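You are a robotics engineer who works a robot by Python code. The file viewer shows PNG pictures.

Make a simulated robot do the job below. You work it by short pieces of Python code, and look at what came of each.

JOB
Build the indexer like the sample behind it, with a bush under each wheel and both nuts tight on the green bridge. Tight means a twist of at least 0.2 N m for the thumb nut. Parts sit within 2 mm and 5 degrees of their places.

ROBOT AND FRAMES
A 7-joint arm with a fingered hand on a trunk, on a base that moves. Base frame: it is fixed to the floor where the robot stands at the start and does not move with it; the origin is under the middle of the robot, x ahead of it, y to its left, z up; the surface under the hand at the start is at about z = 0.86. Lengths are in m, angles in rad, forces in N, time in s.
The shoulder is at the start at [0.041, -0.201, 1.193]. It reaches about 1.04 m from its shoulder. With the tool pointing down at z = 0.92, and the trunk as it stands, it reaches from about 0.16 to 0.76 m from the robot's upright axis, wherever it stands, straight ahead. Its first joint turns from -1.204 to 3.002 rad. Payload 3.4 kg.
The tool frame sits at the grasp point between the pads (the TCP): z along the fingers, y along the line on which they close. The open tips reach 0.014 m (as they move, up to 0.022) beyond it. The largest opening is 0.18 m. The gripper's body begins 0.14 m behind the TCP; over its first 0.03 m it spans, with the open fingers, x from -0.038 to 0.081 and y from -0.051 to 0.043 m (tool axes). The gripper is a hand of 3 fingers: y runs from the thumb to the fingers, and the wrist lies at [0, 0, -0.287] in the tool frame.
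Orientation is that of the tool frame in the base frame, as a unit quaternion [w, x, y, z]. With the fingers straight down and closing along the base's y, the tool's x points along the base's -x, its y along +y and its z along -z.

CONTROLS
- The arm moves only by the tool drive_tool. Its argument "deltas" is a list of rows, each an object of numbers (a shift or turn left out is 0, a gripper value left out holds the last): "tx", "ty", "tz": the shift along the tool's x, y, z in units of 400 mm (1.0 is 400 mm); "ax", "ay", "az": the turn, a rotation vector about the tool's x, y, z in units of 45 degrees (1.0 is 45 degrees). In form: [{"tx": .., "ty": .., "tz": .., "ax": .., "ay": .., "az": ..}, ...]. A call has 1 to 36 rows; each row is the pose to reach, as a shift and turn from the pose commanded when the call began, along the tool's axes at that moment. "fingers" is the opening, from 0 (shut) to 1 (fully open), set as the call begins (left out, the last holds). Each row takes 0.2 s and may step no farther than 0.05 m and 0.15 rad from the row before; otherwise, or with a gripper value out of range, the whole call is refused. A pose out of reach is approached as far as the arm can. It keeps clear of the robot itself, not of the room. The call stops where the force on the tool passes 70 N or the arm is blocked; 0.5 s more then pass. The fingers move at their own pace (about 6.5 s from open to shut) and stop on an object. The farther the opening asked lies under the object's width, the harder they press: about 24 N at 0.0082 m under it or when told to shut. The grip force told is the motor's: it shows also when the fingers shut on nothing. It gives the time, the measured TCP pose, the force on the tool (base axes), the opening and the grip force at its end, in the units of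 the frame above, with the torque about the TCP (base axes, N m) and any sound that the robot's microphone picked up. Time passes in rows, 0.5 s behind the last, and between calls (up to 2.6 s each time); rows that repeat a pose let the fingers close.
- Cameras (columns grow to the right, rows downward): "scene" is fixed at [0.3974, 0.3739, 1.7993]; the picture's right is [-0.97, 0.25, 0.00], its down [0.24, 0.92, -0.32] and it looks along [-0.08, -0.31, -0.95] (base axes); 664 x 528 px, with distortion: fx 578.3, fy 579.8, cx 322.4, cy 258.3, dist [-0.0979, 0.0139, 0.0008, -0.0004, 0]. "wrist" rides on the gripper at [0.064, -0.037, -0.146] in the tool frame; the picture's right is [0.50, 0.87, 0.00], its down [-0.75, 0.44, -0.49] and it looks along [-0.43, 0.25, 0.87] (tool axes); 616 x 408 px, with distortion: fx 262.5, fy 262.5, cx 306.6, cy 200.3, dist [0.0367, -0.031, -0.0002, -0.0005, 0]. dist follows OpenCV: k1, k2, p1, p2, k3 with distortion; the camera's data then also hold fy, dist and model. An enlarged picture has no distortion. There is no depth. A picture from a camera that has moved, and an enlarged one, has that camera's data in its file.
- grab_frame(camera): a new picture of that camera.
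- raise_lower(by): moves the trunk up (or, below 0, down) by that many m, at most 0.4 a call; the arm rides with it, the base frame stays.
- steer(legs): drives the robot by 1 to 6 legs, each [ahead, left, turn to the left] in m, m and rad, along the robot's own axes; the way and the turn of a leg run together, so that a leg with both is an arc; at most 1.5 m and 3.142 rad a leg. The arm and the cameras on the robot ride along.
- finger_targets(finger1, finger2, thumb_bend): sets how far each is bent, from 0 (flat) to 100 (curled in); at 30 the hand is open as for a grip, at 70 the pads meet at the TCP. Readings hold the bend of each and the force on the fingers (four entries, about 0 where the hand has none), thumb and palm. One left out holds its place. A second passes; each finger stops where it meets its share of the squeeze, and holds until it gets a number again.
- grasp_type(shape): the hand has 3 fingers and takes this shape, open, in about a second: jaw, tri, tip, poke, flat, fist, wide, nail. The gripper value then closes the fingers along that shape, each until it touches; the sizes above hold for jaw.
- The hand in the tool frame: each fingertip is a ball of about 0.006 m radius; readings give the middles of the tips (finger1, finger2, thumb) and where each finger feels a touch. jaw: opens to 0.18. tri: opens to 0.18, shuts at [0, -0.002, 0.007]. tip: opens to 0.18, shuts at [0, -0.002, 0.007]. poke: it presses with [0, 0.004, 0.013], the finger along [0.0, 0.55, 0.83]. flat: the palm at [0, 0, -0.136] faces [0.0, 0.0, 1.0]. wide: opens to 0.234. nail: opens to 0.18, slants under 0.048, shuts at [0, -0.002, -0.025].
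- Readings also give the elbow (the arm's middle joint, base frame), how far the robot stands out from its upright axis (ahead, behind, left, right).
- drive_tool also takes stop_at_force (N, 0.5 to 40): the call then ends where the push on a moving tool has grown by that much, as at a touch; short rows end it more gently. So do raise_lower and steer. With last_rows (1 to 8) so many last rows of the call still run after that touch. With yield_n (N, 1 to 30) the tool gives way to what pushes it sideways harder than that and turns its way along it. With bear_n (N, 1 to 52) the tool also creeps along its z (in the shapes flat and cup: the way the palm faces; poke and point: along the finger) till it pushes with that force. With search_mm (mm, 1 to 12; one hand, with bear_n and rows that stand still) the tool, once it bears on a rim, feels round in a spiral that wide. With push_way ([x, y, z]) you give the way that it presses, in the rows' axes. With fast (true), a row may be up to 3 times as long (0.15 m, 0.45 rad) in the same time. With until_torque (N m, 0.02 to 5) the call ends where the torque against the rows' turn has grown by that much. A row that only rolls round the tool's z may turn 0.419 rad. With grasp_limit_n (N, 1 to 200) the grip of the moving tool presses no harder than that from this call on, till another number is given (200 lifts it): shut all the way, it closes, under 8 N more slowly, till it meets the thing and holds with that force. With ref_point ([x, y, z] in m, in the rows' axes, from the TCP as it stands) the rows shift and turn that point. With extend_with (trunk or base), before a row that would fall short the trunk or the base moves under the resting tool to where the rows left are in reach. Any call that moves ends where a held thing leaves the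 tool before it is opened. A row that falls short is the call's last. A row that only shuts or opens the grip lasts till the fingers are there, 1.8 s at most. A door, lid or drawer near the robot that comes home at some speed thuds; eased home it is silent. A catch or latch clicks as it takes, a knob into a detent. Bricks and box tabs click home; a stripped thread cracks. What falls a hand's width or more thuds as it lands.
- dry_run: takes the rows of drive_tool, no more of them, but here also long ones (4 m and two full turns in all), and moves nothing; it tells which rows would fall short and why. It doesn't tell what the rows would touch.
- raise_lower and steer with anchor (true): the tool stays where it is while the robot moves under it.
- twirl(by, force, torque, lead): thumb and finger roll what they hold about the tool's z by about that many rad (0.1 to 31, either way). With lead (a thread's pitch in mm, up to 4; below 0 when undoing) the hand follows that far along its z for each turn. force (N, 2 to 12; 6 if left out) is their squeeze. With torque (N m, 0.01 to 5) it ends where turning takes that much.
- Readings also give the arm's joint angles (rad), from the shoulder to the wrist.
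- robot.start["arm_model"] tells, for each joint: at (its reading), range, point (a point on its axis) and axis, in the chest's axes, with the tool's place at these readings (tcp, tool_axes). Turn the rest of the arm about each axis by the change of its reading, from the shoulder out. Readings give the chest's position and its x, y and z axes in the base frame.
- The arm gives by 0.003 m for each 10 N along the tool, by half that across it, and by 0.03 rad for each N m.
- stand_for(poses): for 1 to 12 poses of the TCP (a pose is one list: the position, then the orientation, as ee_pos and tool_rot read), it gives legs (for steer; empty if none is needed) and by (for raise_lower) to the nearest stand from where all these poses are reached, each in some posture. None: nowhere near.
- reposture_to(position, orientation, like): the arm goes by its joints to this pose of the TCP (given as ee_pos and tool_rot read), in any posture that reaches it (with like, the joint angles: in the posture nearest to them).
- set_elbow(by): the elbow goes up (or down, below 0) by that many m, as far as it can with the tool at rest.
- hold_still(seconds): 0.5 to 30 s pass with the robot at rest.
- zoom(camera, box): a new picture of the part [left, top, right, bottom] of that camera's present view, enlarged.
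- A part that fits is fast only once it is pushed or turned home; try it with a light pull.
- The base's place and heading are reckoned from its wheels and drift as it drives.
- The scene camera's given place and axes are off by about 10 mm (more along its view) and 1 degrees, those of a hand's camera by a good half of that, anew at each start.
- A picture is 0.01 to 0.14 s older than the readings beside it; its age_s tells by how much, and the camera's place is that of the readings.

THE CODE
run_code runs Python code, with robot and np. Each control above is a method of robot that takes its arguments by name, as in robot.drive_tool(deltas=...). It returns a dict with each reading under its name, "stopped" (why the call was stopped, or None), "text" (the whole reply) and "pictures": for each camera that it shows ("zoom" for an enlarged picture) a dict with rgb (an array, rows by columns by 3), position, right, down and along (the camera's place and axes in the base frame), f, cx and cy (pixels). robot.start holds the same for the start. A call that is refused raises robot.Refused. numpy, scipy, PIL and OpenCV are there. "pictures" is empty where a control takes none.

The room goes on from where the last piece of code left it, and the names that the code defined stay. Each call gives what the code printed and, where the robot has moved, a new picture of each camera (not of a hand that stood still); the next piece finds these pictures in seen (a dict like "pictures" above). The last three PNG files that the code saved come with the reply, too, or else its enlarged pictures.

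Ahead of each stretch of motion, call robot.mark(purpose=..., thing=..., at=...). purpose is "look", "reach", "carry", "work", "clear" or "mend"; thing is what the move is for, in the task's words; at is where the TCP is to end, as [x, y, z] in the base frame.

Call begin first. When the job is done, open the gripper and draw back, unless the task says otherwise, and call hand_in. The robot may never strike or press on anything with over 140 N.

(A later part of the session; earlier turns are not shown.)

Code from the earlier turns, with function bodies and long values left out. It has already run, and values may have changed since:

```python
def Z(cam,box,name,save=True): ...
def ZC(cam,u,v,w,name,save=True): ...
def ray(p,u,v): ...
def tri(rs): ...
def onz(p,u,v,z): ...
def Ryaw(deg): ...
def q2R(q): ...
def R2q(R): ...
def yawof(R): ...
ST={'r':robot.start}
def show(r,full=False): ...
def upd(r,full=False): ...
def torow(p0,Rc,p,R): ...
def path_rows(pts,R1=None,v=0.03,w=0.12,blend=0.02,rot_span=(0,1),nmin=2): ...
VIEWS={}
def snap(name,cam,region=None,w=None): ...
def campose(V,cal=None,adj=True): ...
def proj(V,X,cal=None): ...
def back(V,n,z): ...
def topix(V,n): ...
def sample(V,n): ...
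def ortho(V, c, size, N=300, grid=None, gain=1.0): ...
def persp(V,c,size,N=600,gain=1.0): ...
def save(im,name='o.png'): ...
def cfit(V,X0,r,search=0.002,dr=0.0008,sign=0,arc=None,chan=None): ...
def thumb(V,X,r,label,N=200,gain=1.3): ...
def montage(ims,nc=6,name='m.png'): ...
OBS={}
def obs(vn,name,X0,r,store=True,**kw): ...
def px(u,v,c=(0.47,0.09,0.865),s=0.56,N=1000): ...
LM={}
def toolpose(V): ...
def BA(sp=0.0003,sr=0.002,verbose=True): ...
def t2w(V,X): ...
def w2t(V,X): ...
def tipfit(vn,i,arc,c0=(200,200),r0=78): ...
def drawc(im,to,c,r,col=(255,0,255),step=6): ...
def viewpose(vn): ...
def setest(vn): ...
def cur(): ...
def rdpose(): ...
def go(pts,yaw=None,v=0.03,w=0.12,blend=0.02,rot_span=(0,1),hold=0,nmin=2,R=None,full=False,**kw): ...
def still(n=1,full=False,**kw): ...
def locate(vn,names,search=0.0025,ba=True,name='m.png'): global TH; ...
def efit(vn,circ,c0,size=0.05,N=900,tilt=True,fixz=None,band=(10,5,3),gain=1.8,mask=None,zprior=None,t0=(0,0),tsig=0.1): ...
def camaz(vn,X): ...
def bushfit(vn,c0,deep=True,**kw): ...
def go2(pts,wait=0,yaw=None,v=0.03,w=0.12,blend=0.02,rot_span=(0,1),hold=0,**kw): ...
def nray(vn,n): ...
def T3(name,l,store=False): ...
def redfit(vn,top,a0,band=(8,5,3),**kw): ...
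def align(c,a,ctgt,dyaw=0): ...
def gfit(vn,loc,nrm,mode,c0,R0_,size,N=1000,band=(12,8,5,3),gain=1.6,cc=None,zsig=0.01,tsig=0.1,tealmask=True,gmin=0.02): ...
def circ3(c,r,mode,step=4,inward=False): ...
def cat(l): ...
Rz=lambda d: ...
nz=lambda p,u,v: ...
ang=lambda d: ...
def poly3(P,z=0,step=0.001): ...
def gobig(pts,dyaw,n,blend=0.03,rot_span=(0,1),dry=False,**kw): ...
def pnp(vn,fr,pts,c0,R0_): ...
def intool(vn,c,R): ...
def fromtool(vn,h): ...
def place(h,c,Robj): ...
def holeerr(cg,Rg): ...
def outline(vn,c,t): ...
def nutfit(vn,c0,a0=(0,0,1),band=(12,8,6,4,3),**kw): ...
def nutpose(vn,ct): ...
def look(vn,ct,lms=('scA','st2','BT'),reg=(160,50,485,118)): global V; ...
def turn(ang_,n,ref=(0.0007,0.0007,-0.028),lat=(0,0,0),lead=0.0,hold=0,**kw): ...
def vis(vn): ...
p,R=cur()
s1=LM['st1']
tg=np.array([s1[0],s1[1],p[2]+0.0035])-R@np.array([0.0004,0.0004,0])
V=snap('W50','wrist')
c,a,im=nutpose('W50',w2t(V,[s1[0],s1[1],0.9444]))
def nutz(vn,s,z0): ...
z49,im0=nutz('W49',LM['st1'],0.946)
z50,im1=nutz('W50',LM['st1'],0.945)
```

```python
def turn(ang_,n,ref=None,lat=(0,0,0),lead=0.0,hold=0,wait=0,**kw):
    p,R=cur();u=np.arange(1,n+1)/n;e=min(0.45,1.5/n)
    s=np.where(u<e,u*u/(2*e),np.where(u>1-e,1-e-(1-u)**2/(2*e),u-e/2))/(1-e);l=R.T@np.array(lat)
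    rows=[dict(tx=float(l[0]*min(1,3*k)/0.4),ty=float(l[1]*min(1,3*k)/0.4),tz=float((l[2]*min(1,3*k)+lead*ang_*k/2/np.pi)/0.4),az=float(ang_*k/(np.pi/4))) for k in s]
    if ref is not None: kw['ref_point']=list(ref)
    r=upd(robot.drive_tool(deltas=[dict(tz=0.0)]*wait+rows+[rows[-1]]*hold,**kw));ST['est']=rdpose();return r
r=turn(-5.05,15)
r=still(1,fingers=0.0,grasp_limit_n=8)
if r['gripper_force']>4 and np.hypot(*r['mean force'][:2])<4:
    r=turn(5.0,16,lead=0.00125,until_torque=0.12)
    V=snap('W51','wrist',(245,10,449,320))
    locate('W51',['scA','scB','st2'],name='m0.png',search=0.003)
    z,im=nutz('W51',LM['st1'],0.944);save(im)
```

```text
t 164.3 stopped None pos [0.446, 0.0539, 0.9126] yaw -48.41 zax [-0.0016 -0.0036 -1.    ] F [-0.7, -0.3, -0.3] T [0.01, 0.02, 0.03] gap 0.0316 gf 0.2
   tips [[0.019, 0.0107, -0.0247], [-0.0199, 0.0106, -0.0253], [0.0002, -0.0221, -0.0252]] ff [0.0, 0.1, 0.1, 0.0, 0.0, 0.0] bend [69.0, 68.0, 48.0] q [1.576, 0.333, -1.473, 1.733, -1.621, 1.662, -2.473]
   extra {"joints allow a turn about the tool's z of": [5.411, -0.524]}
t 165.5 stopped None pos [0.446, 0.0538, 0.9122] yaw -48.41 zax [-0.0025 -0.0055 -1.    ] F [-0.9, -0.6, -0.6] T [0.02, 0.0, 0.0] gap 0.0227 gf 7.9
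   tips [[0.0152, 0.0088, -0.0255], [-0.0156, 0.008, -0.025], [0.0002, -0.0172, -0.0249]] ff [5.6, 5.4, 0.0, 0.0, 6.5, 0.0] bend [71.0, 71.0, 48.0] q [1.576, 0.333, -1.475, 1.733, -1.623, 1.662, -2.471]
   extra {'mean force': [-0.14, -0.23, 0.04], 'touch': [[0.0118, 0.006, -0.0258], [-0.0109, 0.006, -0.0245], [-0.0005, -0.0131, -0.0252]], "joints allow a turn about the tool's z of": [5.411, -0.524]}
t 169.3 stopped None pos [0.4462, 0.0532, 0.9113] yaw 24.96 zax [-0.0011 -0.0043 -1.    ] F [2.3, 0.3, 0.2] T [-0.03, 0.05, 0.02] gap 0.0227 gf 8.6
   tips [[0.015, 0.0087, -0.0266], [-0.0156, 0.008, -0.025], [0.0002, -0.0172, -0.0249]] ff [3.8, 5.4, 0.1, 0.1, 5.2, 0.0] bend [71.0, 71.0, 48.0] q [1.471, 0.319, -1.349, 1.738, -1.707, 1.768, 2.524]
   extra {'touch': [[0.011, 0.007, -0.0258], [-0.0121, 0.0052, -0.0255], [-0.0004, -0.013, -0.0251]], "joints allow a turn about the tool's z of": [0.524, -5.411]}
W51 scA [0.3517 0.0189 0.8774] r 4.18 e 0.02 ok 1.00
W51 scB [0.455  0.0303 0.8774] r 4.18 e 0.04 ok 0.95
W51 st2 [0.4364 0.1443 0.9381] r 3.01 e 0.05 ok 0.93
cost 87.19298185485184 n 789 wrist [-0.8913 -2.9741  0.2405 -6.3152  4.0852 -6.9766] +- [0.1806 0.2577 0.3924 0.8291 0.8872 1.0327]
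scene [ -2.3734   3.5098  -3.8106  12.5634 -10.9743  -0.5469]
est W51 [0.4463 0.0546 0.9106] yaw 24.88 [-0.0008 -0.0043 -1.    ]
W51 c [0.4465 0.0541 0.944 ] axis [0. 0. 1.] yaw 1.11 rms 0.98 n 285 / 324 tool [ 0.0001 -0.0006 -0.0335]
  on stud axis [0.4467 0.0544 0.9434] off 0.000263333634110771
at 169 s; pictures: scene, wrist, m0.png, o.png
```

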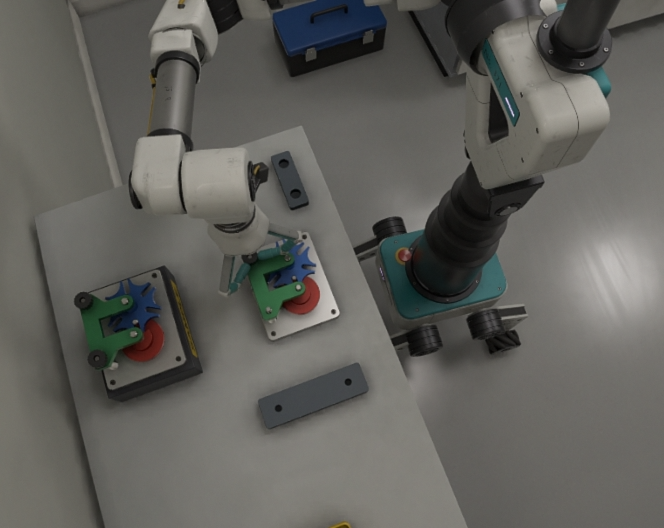

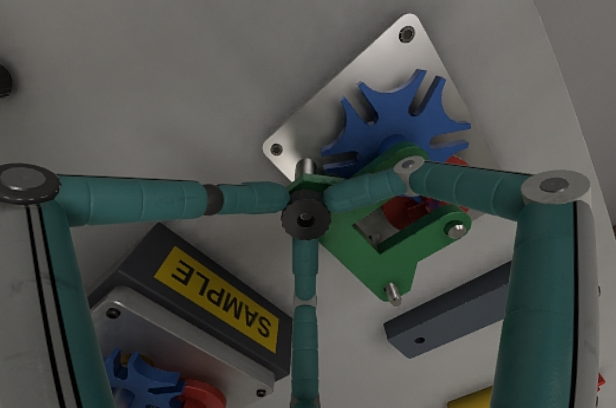

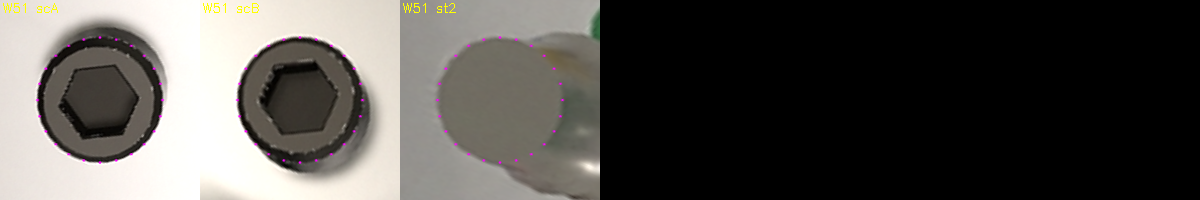

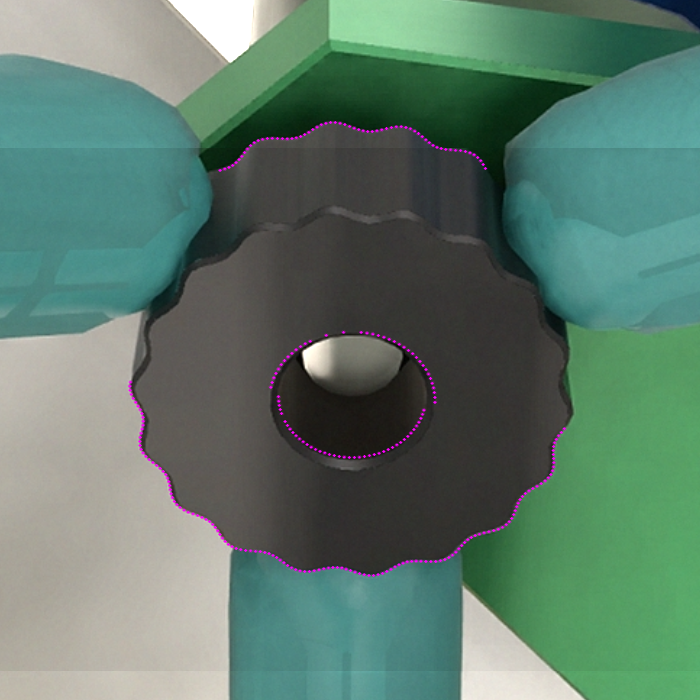

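```python
def stroke(vn,s,z0,back=-5.0,fw=5.0,lat=(0,0,0),n=16,lms=('scA','scB','st2'),reg=(245,10,449,320),grip=8,ut=0.12):
    global V
    r=still(1,fingers=0.175);assert r['finger_gap']>0.029
    r=turn(back,15,lat=lat)
    r=still(1,fingers=0.0,grasp_limit_n=grip)
    assert r['gripper_force']>4 and np.hypot(*r['mean force'][:2])<4
    r=turn(fw,n,lead=0.00125,until_torque=ut)
    if r['stopped']: V=snap(vn,'wrist');vis(vn);return r
    V=snap(vn,'wrist',reg)
    locate(vn,list(lms),name='m0.png',search=0.003)
    z,im=nutz(vn,s,z0);save(im);return r
r=stroke('W52',LM['st1'],0.943,lat=(0.0005,0,0))
```

```text
t 170.3 stopped None pos [0.4462, 0.0532, 0.9113] yaw 25.18 zax [-0.0006 -0.0063 -1.    ] F [-0.1, -0.3, 0.2] T [0.0, 0.01, 0.06] gap 0.0311 gf 0.2
   tips [[0.0185, 0.0111, -0.025], [-0.0192, 0.0107, -0.0255], [-0.0001, -0.0213, -0.0253]] ff [0.1, 0.0, 0.1, 0.0, 0.0, 0.0] bend [69.0, 69.0, 48.0] q [1.471, 0.319, -1.349, 1.737, -1.709, 1.766, 2.519]
   extra {'mean force': [1.41, 0.57, 0.17], "joints allow a turn about the tool's z of": [0.524, -5.411]}
t 173.9 stopped None pos [0.4459, 0.0541, 0.9112] yaw -48.67 zax [-0.0016 -0.0036 -1.    ] F [0.3, 0.2, 0.2] T [0.02, -0.05, 0.01] gap 0.0318 gf 0.1
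   tips [[0.019, 0.0106, -0.0243], [-0.0192, 0.0107, -0.0255], [-0.0001, -0.0213, -0.0253]] ff [0.0, 0.0, 0.0, 0.1, 0.0, 0.0] bend [69.0, 69.0, 48.0] q [1.576, 0.337, -1.477, 1.738, -1.623, 1.655, -2.468]
   extra {"joints allow a turn about the tool's z of": [5.411, -0.524]}
t 175.3 stopped None pos [0.446, 0.0543, 0.911] yaw -48.67 zax [-0.0008 -0.0018 -1.    ] F [-0.5, 0.2, 0.6] T [0.0, -0.01, 0.0] gap 0.023 gf 5.5
   tips [[0.0148, 0.0089, -0.0262], [-0.0156, 0.0092, -0.024], [-0.0001, -0.0174, -0.0257]] ff [4.1, 4.8, 0.0, 0.1, 4.5, 0.0] bend [71.0, 71.0, 48.0] q [1.576, 0.337, -1.477, 1.738, -1.625, 1.655, -2.466]
   extra {'mean force': [0.23, -0.37, 0.36], 'touch': [[0.0116, 0.0059, -0.0257], [-0.0113, 0.0058, -0.0253], [-0.0009, -0.0123, -0.026]], "joints allow a turn about the tool's z of": [5.411, -0.524]}
t 179.1 stopped None pos [0.4476, 0.0536, 0.911] yaw 24.96 zax [-0.0011 -0.0043 -1.    ] F [-1.0, -1.3, 0.1] T [-0.02, -0.04, 0.02] gap 0.0218 gf 6.1
   tips [[0.0152, 0.0089, -0.0252], [-0.0167, 0.0083, -0.0244], [-0.0002, -0.0169, -0.0247]] ff [4.1, 3.4, 0.0, 0.0, 3.8, 0.0] bend [71.0, 71.0, 48.0] q [1.47, 0.321, -1.349, 1.737, -1.71, 1.766, 2.52]
   extra {'touch': [[0.0106, 0.0065, -0.0254], [-0.012, 0.0059, -0.0255], [-0.0014, -0.0124, -0.0249]], "joints allow a turn about the tool's z of": [0.524, -5.411]}
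W52 scA [0.3522 0.0192 0.8773] r 4.18 e 0.02 ok 1.00
W52 scB [0.4556 0.0305 0.8774] r 4.18 e 0.03 ok 0.96
W52 st2 [0.4373 0.1446 0.9381] r 3.01 e 0.05 ok 0.93
cost 87.86534858463365 n 801 wrist [-0.891  -2.9638  0.2304 -6.2397  4.0862 -7.0347] +- [0.1796 0.2565 0.3912 0.8218 0.8848 1.0291]
scene [ -2.4107   3.49    -3.83    12.5425 -10.9389  -0.5988]
big ('W19', 'st2') [-3.0103 -0.0293]
est W52 [0.4473 0.0541 0.9094] yaw 24.99 [-0.0008 -0.0027 -1.    ]
W52 c [0.4467 0.0541 0.943 ] axis [0. 0. 1.] yaw -3.51 rms 1.02 n 287 / 324 tool [ 0.0006  0.0003 -0.0336]
  on stud axis [0.4468 0.0544 0.9426] off 0.00012252282882815397
at 179 s; pictures: scene, wrist, m0.png, o.png
```

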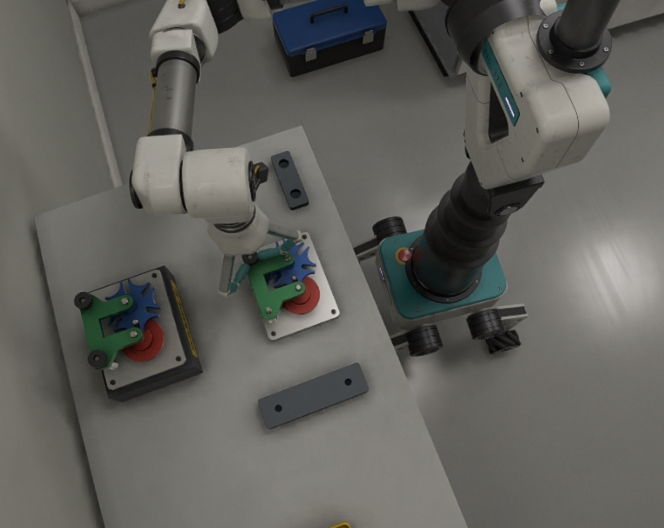

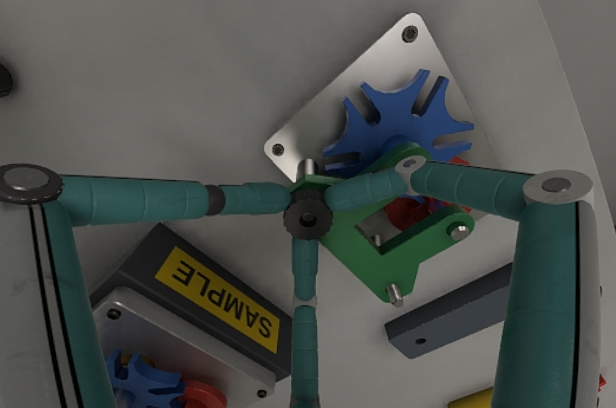

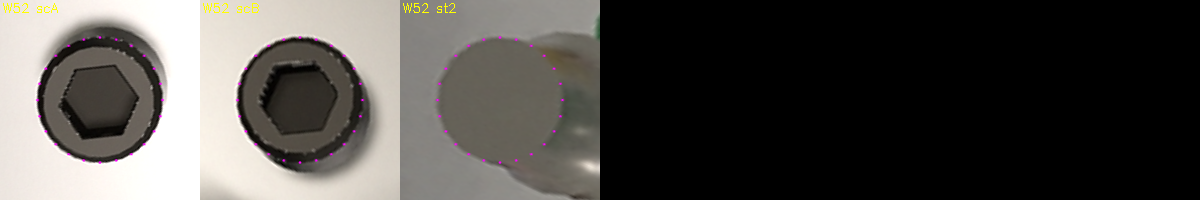

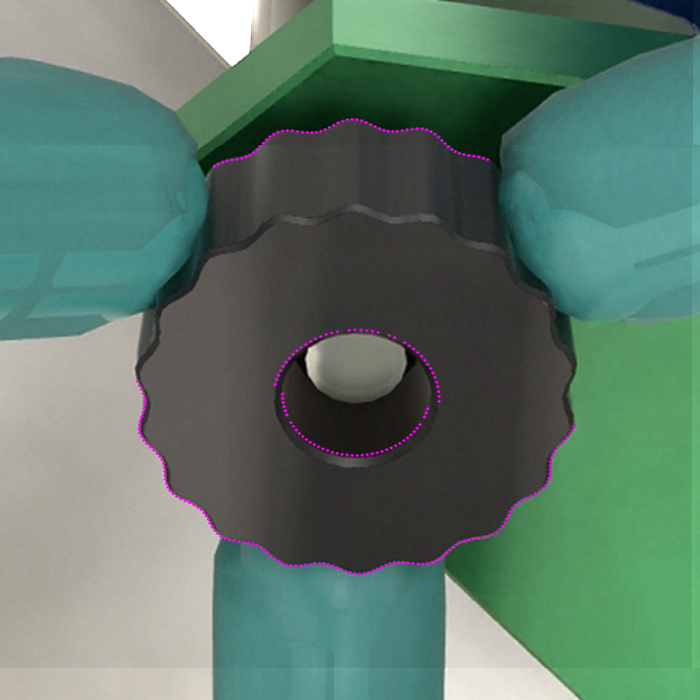

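```python
r=stroke('W53',LM['st1'],0.942,lat=(-0.0002,0,0),n=22,grip=10,ut=0.1)
```

```text
t 180.4 stopped None pos [0.4467, 0.0547, 0.9113] yaw 24.96 zax [-0.0035 -0.0028 -1.    ] F [1.0, -0.1, -0.5] T [0.01, 0.01, -0.02] gap 0.031 gf 0.0
   tips [[0.0194, 0.0111, -0.0245], [-0.0192, 0.0116, -0.0253], [0.0002, -0.0219, -0.0252]] ff [0.0, 0.0, 0.0, 0.0, 0.1, 0.0] bend [69.0, 68.0, 48.0] q [1.471, 0.319, -1.347, 1.733, -1.707, 1.766, 2.517]
   extra {'mean force': [-0.6, -0.22, -0.95], "joints allow a turn about the tool's z of": [0.524, -5.411]}
t 183.9 stopped None pos [0.4465, 0.0548, 0.911] yaw -48.52 zax [ 0.001  -0.0026 -1.    ] F [-1.1, 0.3, 0.0] T [-0.03, 0.01, -0.04] gap 0.0311 gf 0.1
   tips [[0.0194, 0.0111, -0.0245], [-0.0192, 0.0116, -0.0253], [0.0002, -0.0219, -0.0252]] ff [0.0, 0.1, 0.0, 0.0, 0.0, 0.0] bend [69.0, 68.0, 48.0] q [1.578, 0.333, -1.477, 1.735, -1.625, 1.656, -2.471]
   extra {"joints allow a turn about the tool's z of": [5.411, -0.524]}
t 185.1 stopped None pos [0.4462, 0.054, 0.9108] yaw -48.67 zax [-0.0008 -0.0018 -1.    ] F [0.4, 0.0, 0.9] T [0.03, 0.0, -0.05] gap 0.022 gf 7.1
   tips [[0.0147, 0.0081, -0.0254], [-0.0141, 0.0084, -0.0243], [-0.0002, -0.017, -0.024]] ff [5.8, 5.5, 0.0, 0.1, 6.0, 0.0] bend [71.0, 71.0, 48.0] q [1.576, 0.335, -1.477, 1.735, -1.625, 1.656, -2.468]
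   extra {'mean force': [0.01, -0.23, 0.17], 'touch': [[0.011, 0.0065, -0.0262], [-0.0112, 0.0071, -0.0254], [0.0006, -0.0129, -0.0251]], "joints allow a turn about the tool's z of": [5.411, -0.524]}
t 190.1 stopped None pos [0.447, 0.054, 0.9089] yaw 25.07 zax [-0.003  -0.0048 -1.    ] F [-1.0, 0.8, 0.4] T [-0.07, -0.03, -0.01] gap 0.0216 gf 7.4
   tips [[0.0155, 0.0099, -0.0257], [-0.0154, 0.0081, -0.0246], [-0.0002, -0.017, -0.024]] ff [6.2, 5.6, 0.0, 0.1, 5.1, 0.0] bend [71.0, 71.0, 48.0] q [1.473, 0.321, -1.354, 1.735, -1.707, 1.763, 2.519]
   extra {'touch': [[0.011, 0.0067, -0.0256], [-0.0109, 0.0061, -0.0254], [0.0005, -0.0129, -0.0253]], "joints allow a turn about the tool's z of": [0.524, -5.411]}
W53 scA [0.3526 0.0194 0.8773] r 4.19 e 0.02 ok 1.00
W53 scB [0.4565 0.0306 0.8774] r 4.20 e 0.03 ok 0.97
W53 st2 [0.4381 0.1455 0.9382] r 3.03 e 0.06 ok 0.96
cost 89.44306249752805 n 813 wrist [-0.8832 -2.9592  0.2063 -6.1655  4.0834 -7.1008] +- [0.1787 0.2551 0.3896 0.8163 0.8826 1.0256]
scene [ -2.4138   3.4738  -3.901   12.5271 -10.9465  -0.6345]
big ('W19', 'st2') [-3.0919  0.0204]
est W53 [0.4471 0.0544 0.9088] yaw 25.01 [-0.0004 -0.0054 -1.    ]
W53 c [0.4466 0.0542 0.9422] axis [0. 0. 1.] yaw 10.62 rms 1.00 n 288 / 324 tool [ 0.0007 -0.0002 -0.0335]
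  on stud axis [0.4467 0.0544 0.9418] off 0.00022714039187004913
at 190 s; pictures: scene, wrist, m0.png, o.png
```

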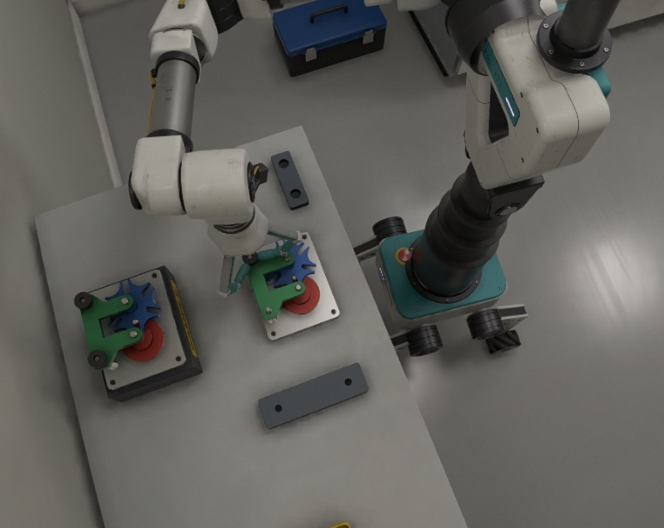

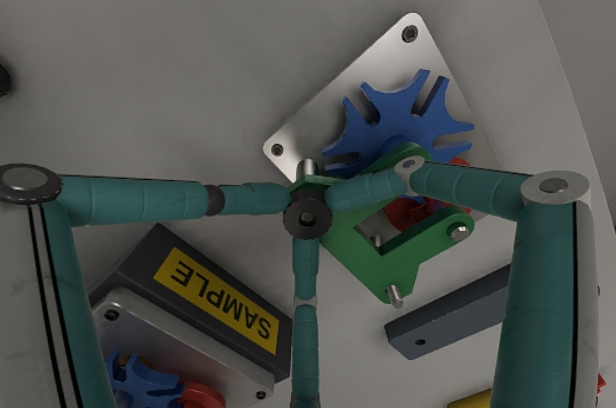

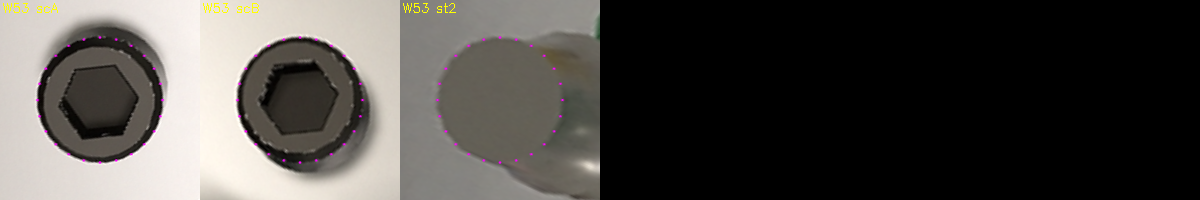

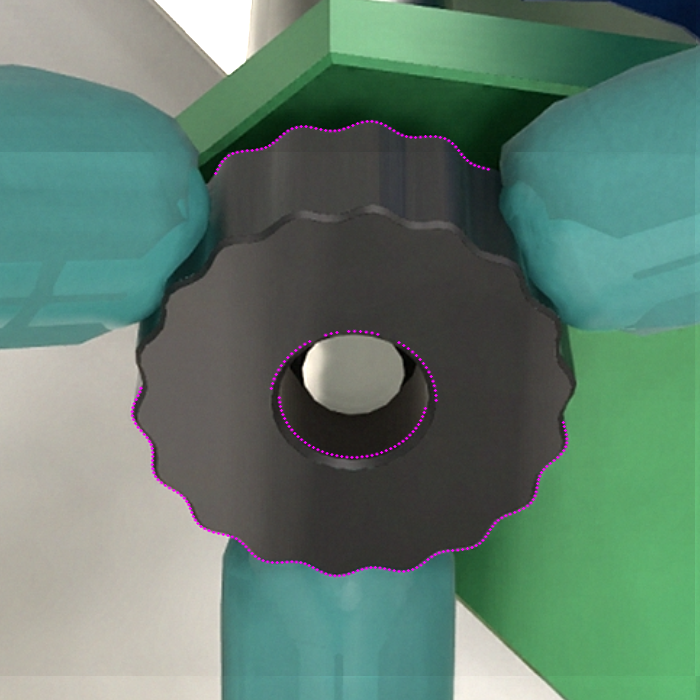

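```python
OBS.pop(('W19','st2'))
r=stroke('W54',LM['st1'],0.9414,n=28,grip=10,ut=0.1)
```

```text
t 191.1 stopped None pos [0.4466, 0.0547, 0.9099] yaw 25.07 zax [-0.0026 -0.0067 -1.    ] F [0.3, 0.0, 0.3] T [0.02, 0.0, -0.03] gap 0.031 gf 0.0
   tips [[0.0189, 0.0101, -0.025], [-0.0186, 0.01, -0.0245], [0.0003, -0.0213, -0.0251]] ff [0.0, 0.0, 0.0, 0.0, 0.0, 0.0] bend [69.0, 69.0, 48.0] q [1.473, 0.321, -1.354, 1.735, -1.707, 1.763, 2.517]
   extra {'mean force': [-0.31, 1.04, 0.17], "joints allow a turn about the tool's z of": [0.524, -5.411]}
t 194.5 stopped None pos [0.4465, 0.0545, 0.9087] yaw -48.41 zax [-0.0006 -0.0063 -1.    ] F [0.3, 0.7, -0.1] T [0.0, -0.02, -0.02] gap 0.0313 gf 0.1
   tips [[0.0189, 0.0101, -0.025], [-0.0192, 0.0104, -0.0259], [0.0003, -0.0213, -0.0251]] ff [0.0, 0.0, 0.0, 0.1, 0.0, 0.0] bend [68.0, 69.0, 48.0] q [1.578, 0.332, -1.482, 1.733, -1.623, 1.655, -2.471]
   extra {"joints allow a turn about the tool's z of": [5.411, -0.524]}
t 195.6 stopped None pos [0.4462, 0.0535, 0.9082] yaw -48.67 zax [ 0.0012 -0.0071 -1.    ] F [-0.6, 0.2, -0.4] T [0.02, -0.04, 0.02] gap 0.0226 gf 10.4
   tips [[0.0153, 0.0091, -0.0255], [-0.015, 0.0085, -0.026], [-0.0003, -0.0158, -0.0262]] ff [7.7, 7.3, 0.0, 0.0, 8.4, 0.0] bend [71.0, 71.0, 48.0] q [1.578, 0.332, -1.484, 1.735, -1.625, 1.655, -2.468]
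   extra {'mean force': [-0.36, -0.33, -0.01], 'touch': [[0.0113, 0.0064, -0.0248], [-0.0111, 0.0056, -0.0271], [0.0004, -0.0127, -0.0254]], "joints allow a turn about the tool's z of": [5.411, -0.524]}
t 199.0 stopped stopped in row 14: the torque grew by the amount asked; the commanded pose is now the measured one pos [0.4465, 0.054, 0.9077] yaw 179.43 zax [ 0.     0.002 -1.   ] F [0.0, -1.1, 0.0] T [0.02, 0.03, 0.1] gap 0.0224 gf 9.9
   tips [[0.0154, 0.0067, -0.0271], [-0.0139, 0.0091, -0.0258], [-0.0003, -0.0158, -0.0262]] ff [7.3, 9.9, 0.0, 0.0, 8.5, 0.0] bend [71.0, 71.0, 48.0] q [1.532, 0.332, -1.429, 1.737, -1.658, 1.693, -0.169]
   extra {'touch': [[0.0118, 0.005, -0.0252], [-0.0103, 0.0065, -0.026], [-0.0008, -0.0138, -0.0256]], "joints allow a turn about the tool's z of": [3.142, -2.793], 'stopped in row 14': 'the torque grew by the amount asked; the commanded pose is now the measured one'}
scA 289 272; scB 342 176; scC 125 221; scD 140 93; RT 157 242; BT 243 268; st2 123 150; nut1 626 125; scS 540 -88;
at 199 s; pictures: scene, wrist, 1248_zoom.png, 1249_zoom.png, 1250_zoom.png
```

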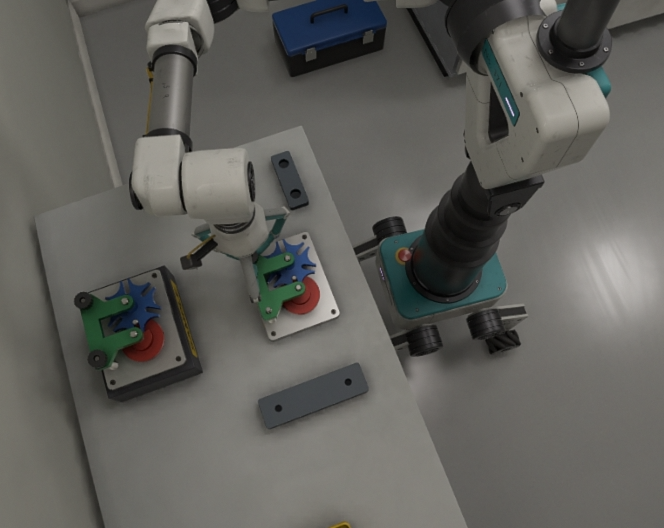

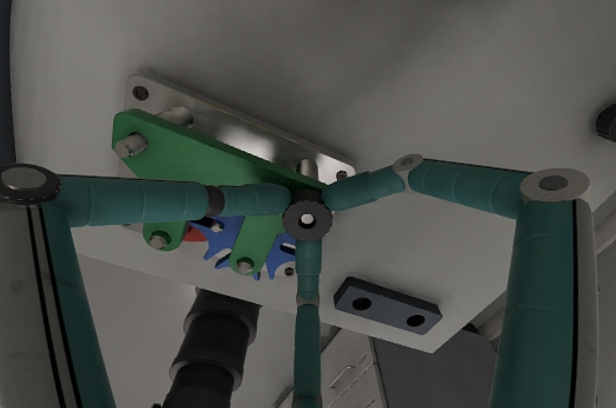

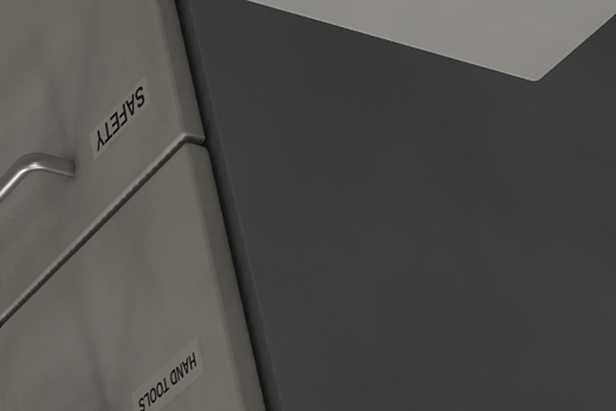

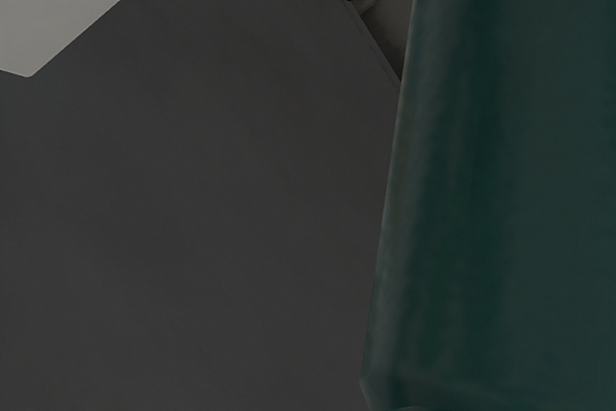

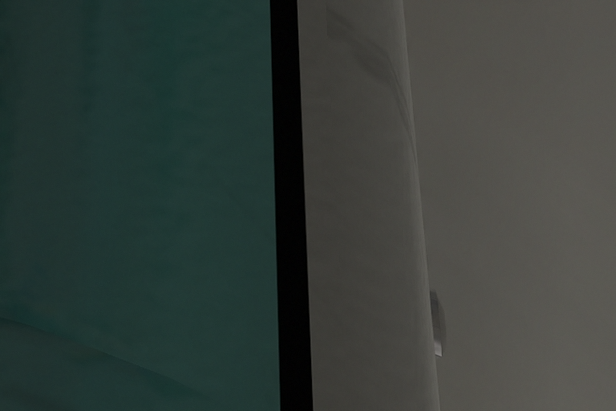

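```python
locate('W54',['scD','st2','RT','BT'],name='m0.png',search=0.003)
z,im0=nutz('W54',LM['st1'],0.9414)
r=turn(0.6,14,wait=1,fingers=0.0,grasp_limit_n=22,until_torque=0.22)
V=snap('W55','wrist',(105,80,360,285))
locate('W55',['scD','st2','RT','BT'],name='m0.png',search=0.003)
z,im1=nutz('W55',LM['st1'],0.9414);montage([im0,im1],2)
```

```text
W54 scD [0.4395 0.1699 0.8774] r 4.23 e 0.05 ok 1.00
W54 st2 [0.4359 0.1445 0.9382] r 3.06 e 0.07 ok 0.93
W54 RT [0.3822 0.1193 0.9308] r 3.51 e 0.05 ok 0.91
W54 BT [0.388  0.0669 0.9309] r 3.48 e 0.04 ok 0.98
cost 86.98570855335588 n 825 wrist [-0.9001 -2.9612  0.1897 -6.167   4.1962 -7.064 ] +- [0.1757 0.2539 0.3884 0.806  0.8718 1.0143]
scene [ -2.4983   3.3593  -3.8884  12.4453 -10.8572  -0.6802]
est W54 [0.4468 0.0546 0.9075] yaw 179.37 [-0.0034  0.0001 -1.    ]
W54 c [0.4475 0.0548 0.9421] axis [-0. -0.  1.] yaw 11.08 rms 0.89 n 286 / 325 tool [ 0.0005 -0.0002 -0.0345]
  on stud axis [0.4468 0.0544 0.941 ] off 0.00017853238833165027
t 203.1 stopped stopped in row 11: the torque grew by the amount asked; the commanded pose is now the measured one pos [0.447, 0.0548, 0.9069] yaw 159.27 zax [-0.007  -0.0048 -1.    ] F [1.2, 2.8, -0.3] T [-0.06, 0.03, 0.31] gap 0.0218 gf 22.2
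   tips [[0.0154, 0.006, -0.0264], [-0.0137, 0.0075, -0.0261], [0.0007, -0.0152, -0.0269]] ff [21.4, 19.4, 0.0, 0.1, 17.8, 0.0] bend [71.0, 71.0, 48.0] q [1.524, 0.328, -1.421, 1.73, -1.663, 1.705, 0.178]
   extra {'touch': [[0.0117, 0.0057, -0.0263], [-0.0111, 0.0059, -0.0258], [-0.0002, -0.0113, -0.027]], "joints allow a turn about the tool's z of": [2.793, -3.142], 'stopped in row 11': 'the torque grew by the amount asked; the commanded pose is now the measured one'}
W55 scD [0.4403 0.1701 0.8774] r 4.21 e 0.05 ok 0.95
W55 st2 [0.4353 0.1413 0.9383] r 3.30 e 0.11 ok 0.70
W55 RT [0.3831 0.1196 0.9309] r 3.48 e 0.06 ok 0.87
W55 BT [0.3889 0.0675 0.9309] r 3.50 e 0.05 ok 0.71
cost 134.40497137453116 n 839 wrist [-0.9338 -2.986   0.1886 -6.3184  4.396  -7.0628] +- [0.1735 0.2541 0.3888 0.8052 0.8625 1.0089]
scene [ -2.4978   2.8685  -3.9579  11.9492 -10.8519  -0.6438]
big ('W55', 'st2') [-17.565   -6.9527]
est W55 [0.4475 0.0554 0.9076] yaw 159.45 [-0.0088 -0.0082 -0.9999]
W55 c [0.4483 0.0548 0.9428] axis [-0. -0.  1.] yaw 20.93 rms 0.99 n 277 / 324 tool [ 0.0007  0.0006 -0.0352]
  on stud axis [0.4469 0.0545 0.9407] off 0.00025100792462170324
at 203 s; pictures: scene, wrist, m0.png, m.png
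```

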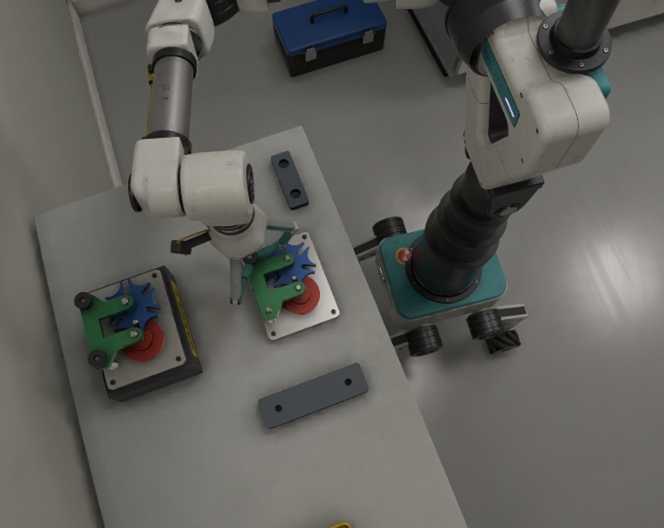

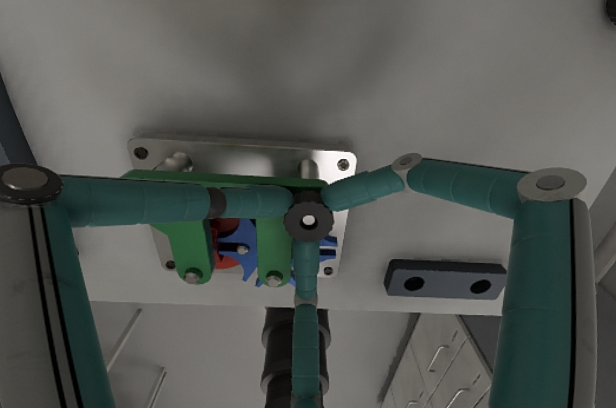

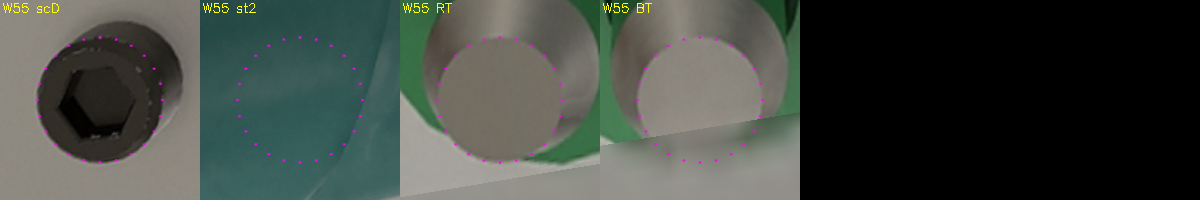

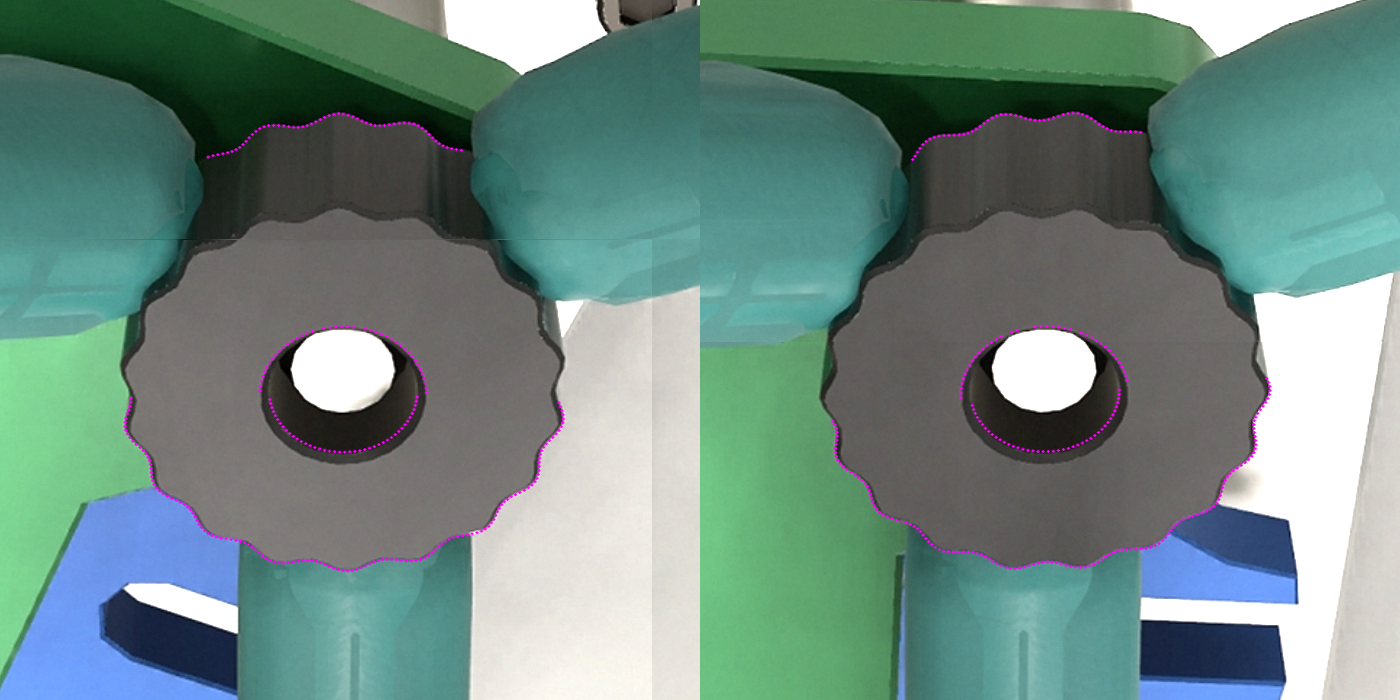

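```python
OBS.pop(('W55','st2'));BA(0.0006,0.002,False);setest('W55')
L=[]
for vn in['W1','W0','W42']:
    c,a,im=nutfit(vn,LM['nut1'],tsig=1e-5);L.append((vn,proj(VIEWS[vn],c)))
n1=T3('nut1',L)
p,R=cur();robot.mark(purpose='clear',thing='thumb nut',at=[p[0],p[1],0.94])
r=still(1,fingers=0.21)
if r['finger_gap']>0.034:
    ST['est']=rdpose();p,R=cur()
    robot.mark(purpose='reach',thing='thumb nut',at=[n1[0],n1[1],0.8436])
    r=go([[p[0],p[1],0.948],[n1[0],n1[1],0.925],[n1[0],n1[1],0.853]],yaw=240,v=0.018,w=0.12,blend=0.02,rot_span=(0.12,0.9))
    V=snap('W56','wrist',(256,175,358,243))
    c,a,im=nutfit('W56',n1);save(im)
    snap('S56','scene',(225,225,345,345));save(persp('S56',[0.42,0.1,0.92],0.17,700,1.2)[0],'o1.png')
```

```text
cost 87.38039219442742 n 837 wrist [-0.9094 -2.9558  0.1948 -6.1431  4.2453 -7.0514] +- [0.1732 0.2537 0.3879 0.8042 0.861  1.0081]
scene [ -2.5371   3.2047  -3.9576  12.2851 -10.8157  -0.6777]
est W55 [0.4469 0.0553 0.9072] yaw 159.39 [-0.0066 -0.0064 -1.    ]
W1 c [ 0.5826 -0.1157  0.8784] axis [0. 0. 1.] yaw 18.78 rms 1.02 n 324 / 328 tool [-0.1272 -0.1784  0.133 ]
W0 c [ 0.5829 -0.1156  0.8785] axis [ 0. -0.  1.] yaw -1.16 rms 0.60 n 326 / 327 tool [-0.1451 -0.0414  0.2572]
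W42 c [ 0.5819 -0.113   0.8782] axis [-0.  0.  1.] yaw -1.35 rms 1.33 n 320 / 326 tool [-0.1693 -0.0079 -0.0262]
nut1 [ 0.5839 -0.1156  0.8767] [np.float64(0.11), np.float64(0.02), np.float64(0.1)]
t 204.5 stopped None pos [0.4459, 0.0542, 0.9078] yaw 158.80 zax [-0.0047 -0.0032 -1.    ] F [0.7, -0.1, -0.4] T [-0.04, 0.02, 0.02] gap 0.0382 gf 0.0
   tips [[0.0225, 0.0128, -0.0244], [-0.0221, 0.0119, -0.0252], [-0.0003, -0.0248, -0.025]] ff [0.0, 0.0, 0.0, 0.0, 0.0, 0.1] bend [66.0, 67.0, 48.0] q [1.524, 0.328, -1.421, 1.733, -1.663, 1.705, 0.188]
   extra {'mean force': [0.35, 0.99, -0.13], "joints allow a turn about the tool's z of": [2.793, -3.142]}
t 209.9 stopped None pos [0.5835, -0.1149, 0.8529] yaw -120.25 zax [-0.0007 -0.0027 -1.    ] F [0.5, -1.4, -0.3] T [0.01, -0.04, 0.02] gap 0.0382 gf 0.0
   tips [[0.0225, 0.0128, -0.0244], [-0.0221, 0.0119, -0.0252], [-0.0003, -0.0248, -0.025]] ff [0.0, 0.0, 0.1, 0.0, 0.0, 0.1] bend [66.0, 67.0, 48.0] q [1.473, 0.618, -1.442, 1.47, -1.716, 1.59, -1.772]
   extra {"joints allow a turn about the tool's z of": [4.887, -1.222]}
W56 c [ 0.5837 -0.1146  0.878 ] axis [-0.0091 -0.0275  0.9996] yaw 19.12 rms 0.71 n 322 / 323 tool [-0.0003 -0.0011 -0.0256]
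at 210 s; pictures: scene, wrist, o.png, o1.png
```

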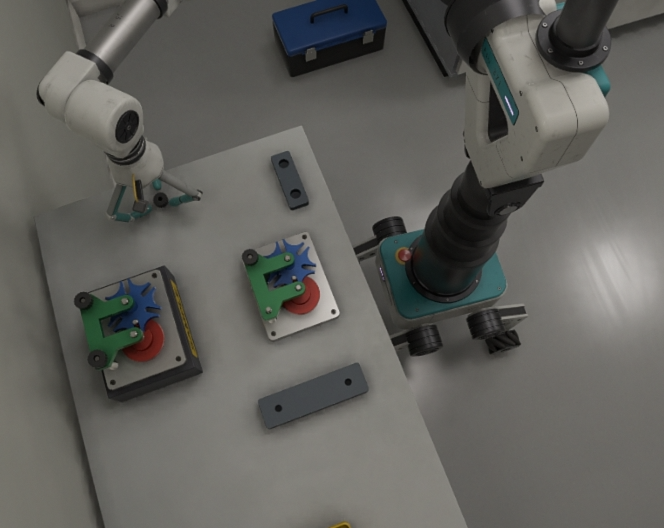

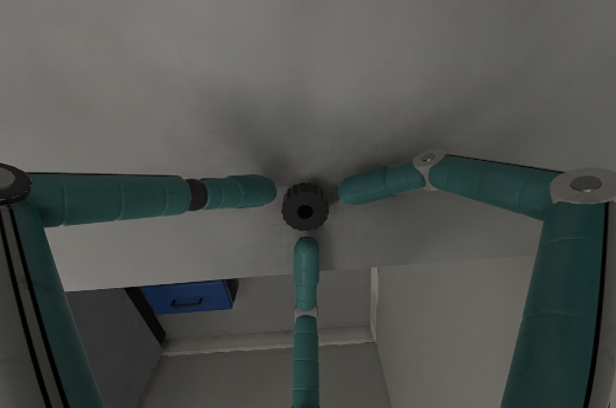

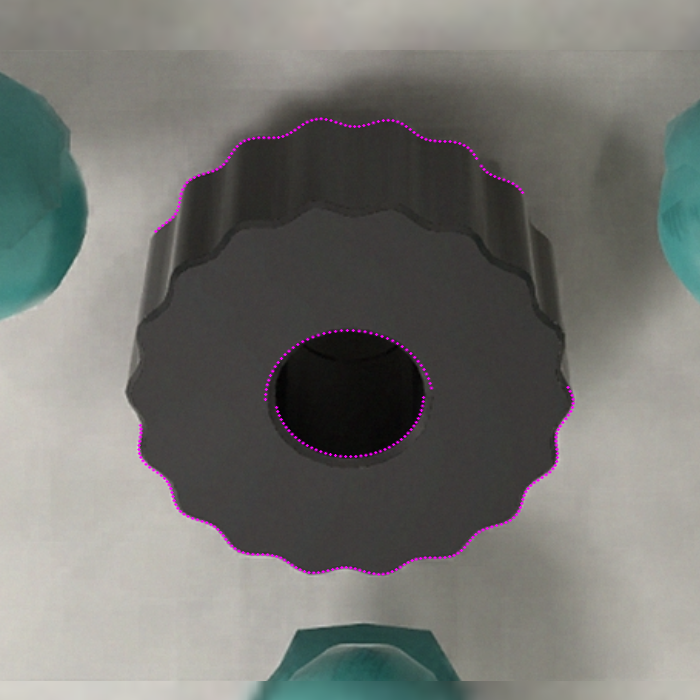

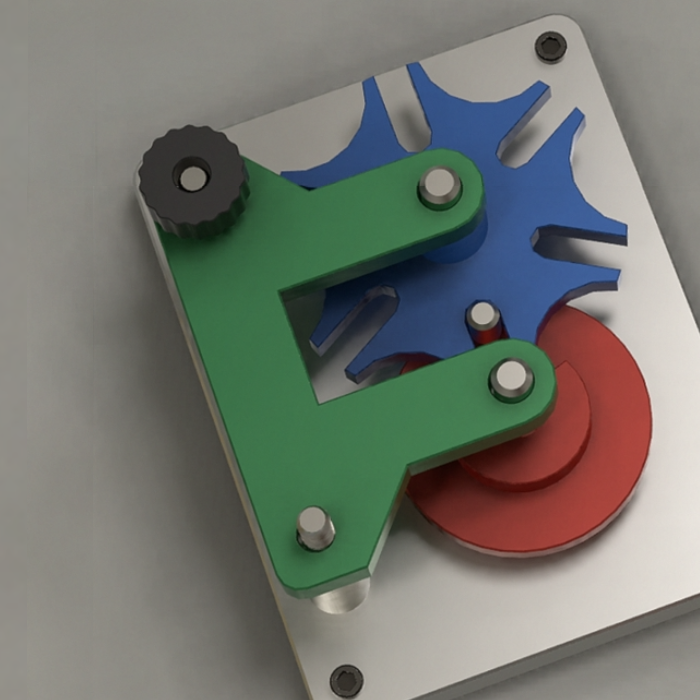

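```python
o=w2t(V,c);p,R=cur()
r=go([p+R@np.array([o[0]-0.0007,o[1]-0.0004,o[2]+0.0336])],v=0.003)
r=still(1,fingers=0.0,grasp_limit_n=10)
V=snap('W57','wrist',(256,185,358,253))
c,a,im=nutpose('W57',[0.0007,0.0005,-0.0336]);save(im,'o1.png');ct=w2t(V,c)
if r['gripper_force']>5 and all(r['touch']):
    p,R=cur();s2=LM['st2']
    robot.mark(purpose='carry',thing='thumb nut',at=[s2[0],s2[1],0.913])
    pt=s2+[0,0,0.016+0.007]-Ryaw(312)@ct
    r=go([[p[0],p[1],pt[2]+0.016],pt+[0,0,0.016],pt],yaw=312,v=0.018,blend=0.04,rot_span=(0.15,0.92))
    V=snap('W58','wrist');vis('W58')
    c,a,im=nutpose('W58',ct);save(im)
```

```text
t 211.1 stopped None pos [0.582, -0.1155, 0.8438] yaw -120.41 zax [-0.0017 -0.001  -1.    ] F [-0.1, -0.4, 0.7] T [-0.01, 0.01, 0.0] gap 0.0382 gf 0.1
   tips [[0.0225, 0.0128, -0.0244], [-0.0221, 0.0119, -0.0252], [-0.0003, -0.0248, -0.025]] ff [0.0, 0.1, 0.0, 0.0, 0.0, 0.0] bend [66.0, 67.0, 48.0] q [1.461, 0.623, -1.447, 1.477, -1.724, 1.578, -1.768]
   extra {"joints allow a turn about the tool's z of": [4.887, -1.222]}
t 212.6 stopped None pos [0.5819, -0.1153, 0.8437] yaw -120.41 zax [-0.0017 -0.001  -1.    ] F [0.7, 0.2, -1.0] T [-0.02, -0.02, 0.0] gap 0.0227 gf 10.4
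   tips [[0.0158, 0.0086, -0.0261], [-0.0146, 0.0077, -0.026], [0.0, -0.0166, -0.0253]] ff [8.0, 7.3, 0.0, 0.0, 7.4, 0.1] bend [71.0, 71.0, 48.0] q [1.461, 0.623, -1.447, 1.477, -1.724, 1.578, -1.768]
   extra {'mean force': [-0.13, 0.0, 0.1], 'touch': [[0.0133, 0.0077, -0.026], [-0.011, 0.0056, -0.0262], [0.0013, -0.0113, -0.0254]], "joints allow a turn about the tool's z of": [4.887, -1.222]}
W57 c [ 0.5831 -0.1137  0.8799] axis [ 0.0341 -0.0272  0.999 ] yaw 18.34 rms 0.70 n 278 / 323 tool [ 0.0021  0.001  -0.0354]
  axis [ 0.0392 -0.0019  0.999 ] bottom [ 0.5825 -0.1137  0.864 ]
t 219.2 stopped None pos [0.437, 0.1421, 0.9266] yaw -48.41 zax [-0.0025 -0.0055 -1.    ] F [-0.9, 0.0, 0.4] T [0.02, 0.0, 0.04] gap 0.0225 gf 10.7
   tips [[0.0157, 0.0093, -0.027], [-0.0146, 0.0077, -0.026], [0.0, -0.0166, -0.0253]] ff [9.1, 7.4, 0.0, 0.1, 8.0, 0.1] bend [71.0, 71.0, 48.0] q [1.583, 0.103, -1.447, 1.566, -1.634, 1.695, -2.412]
   extra {'touch': [[0.0121, 0.0075, -0.0273], [-0.0108, 0.0064, -0.027], [0.0013, -0.0115, -0.0255]], "joints allow a turn about the tool's z of": [5.411, -0.524]}
scA 98 102; scB 191 217; scC 279 -3; scD 342 154; RT 232 119; BT 151 158; st2 309 199; nut1 138 334; scS 262 374; W58 c [0.4375 0.1439 0.9606] axis [ 0.0151 -0.0373  0.9992] yaw 10.14 rms 0.59 n 291 / 324 tool [ 0.0016  0.0003 -0.0354]
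  axis [-0.0073 -0.0246  0.9991] bottom [0.4376 0.1443 0.9446]
at 219 s; pictures: scene, wrist, o1.png, o.png
```

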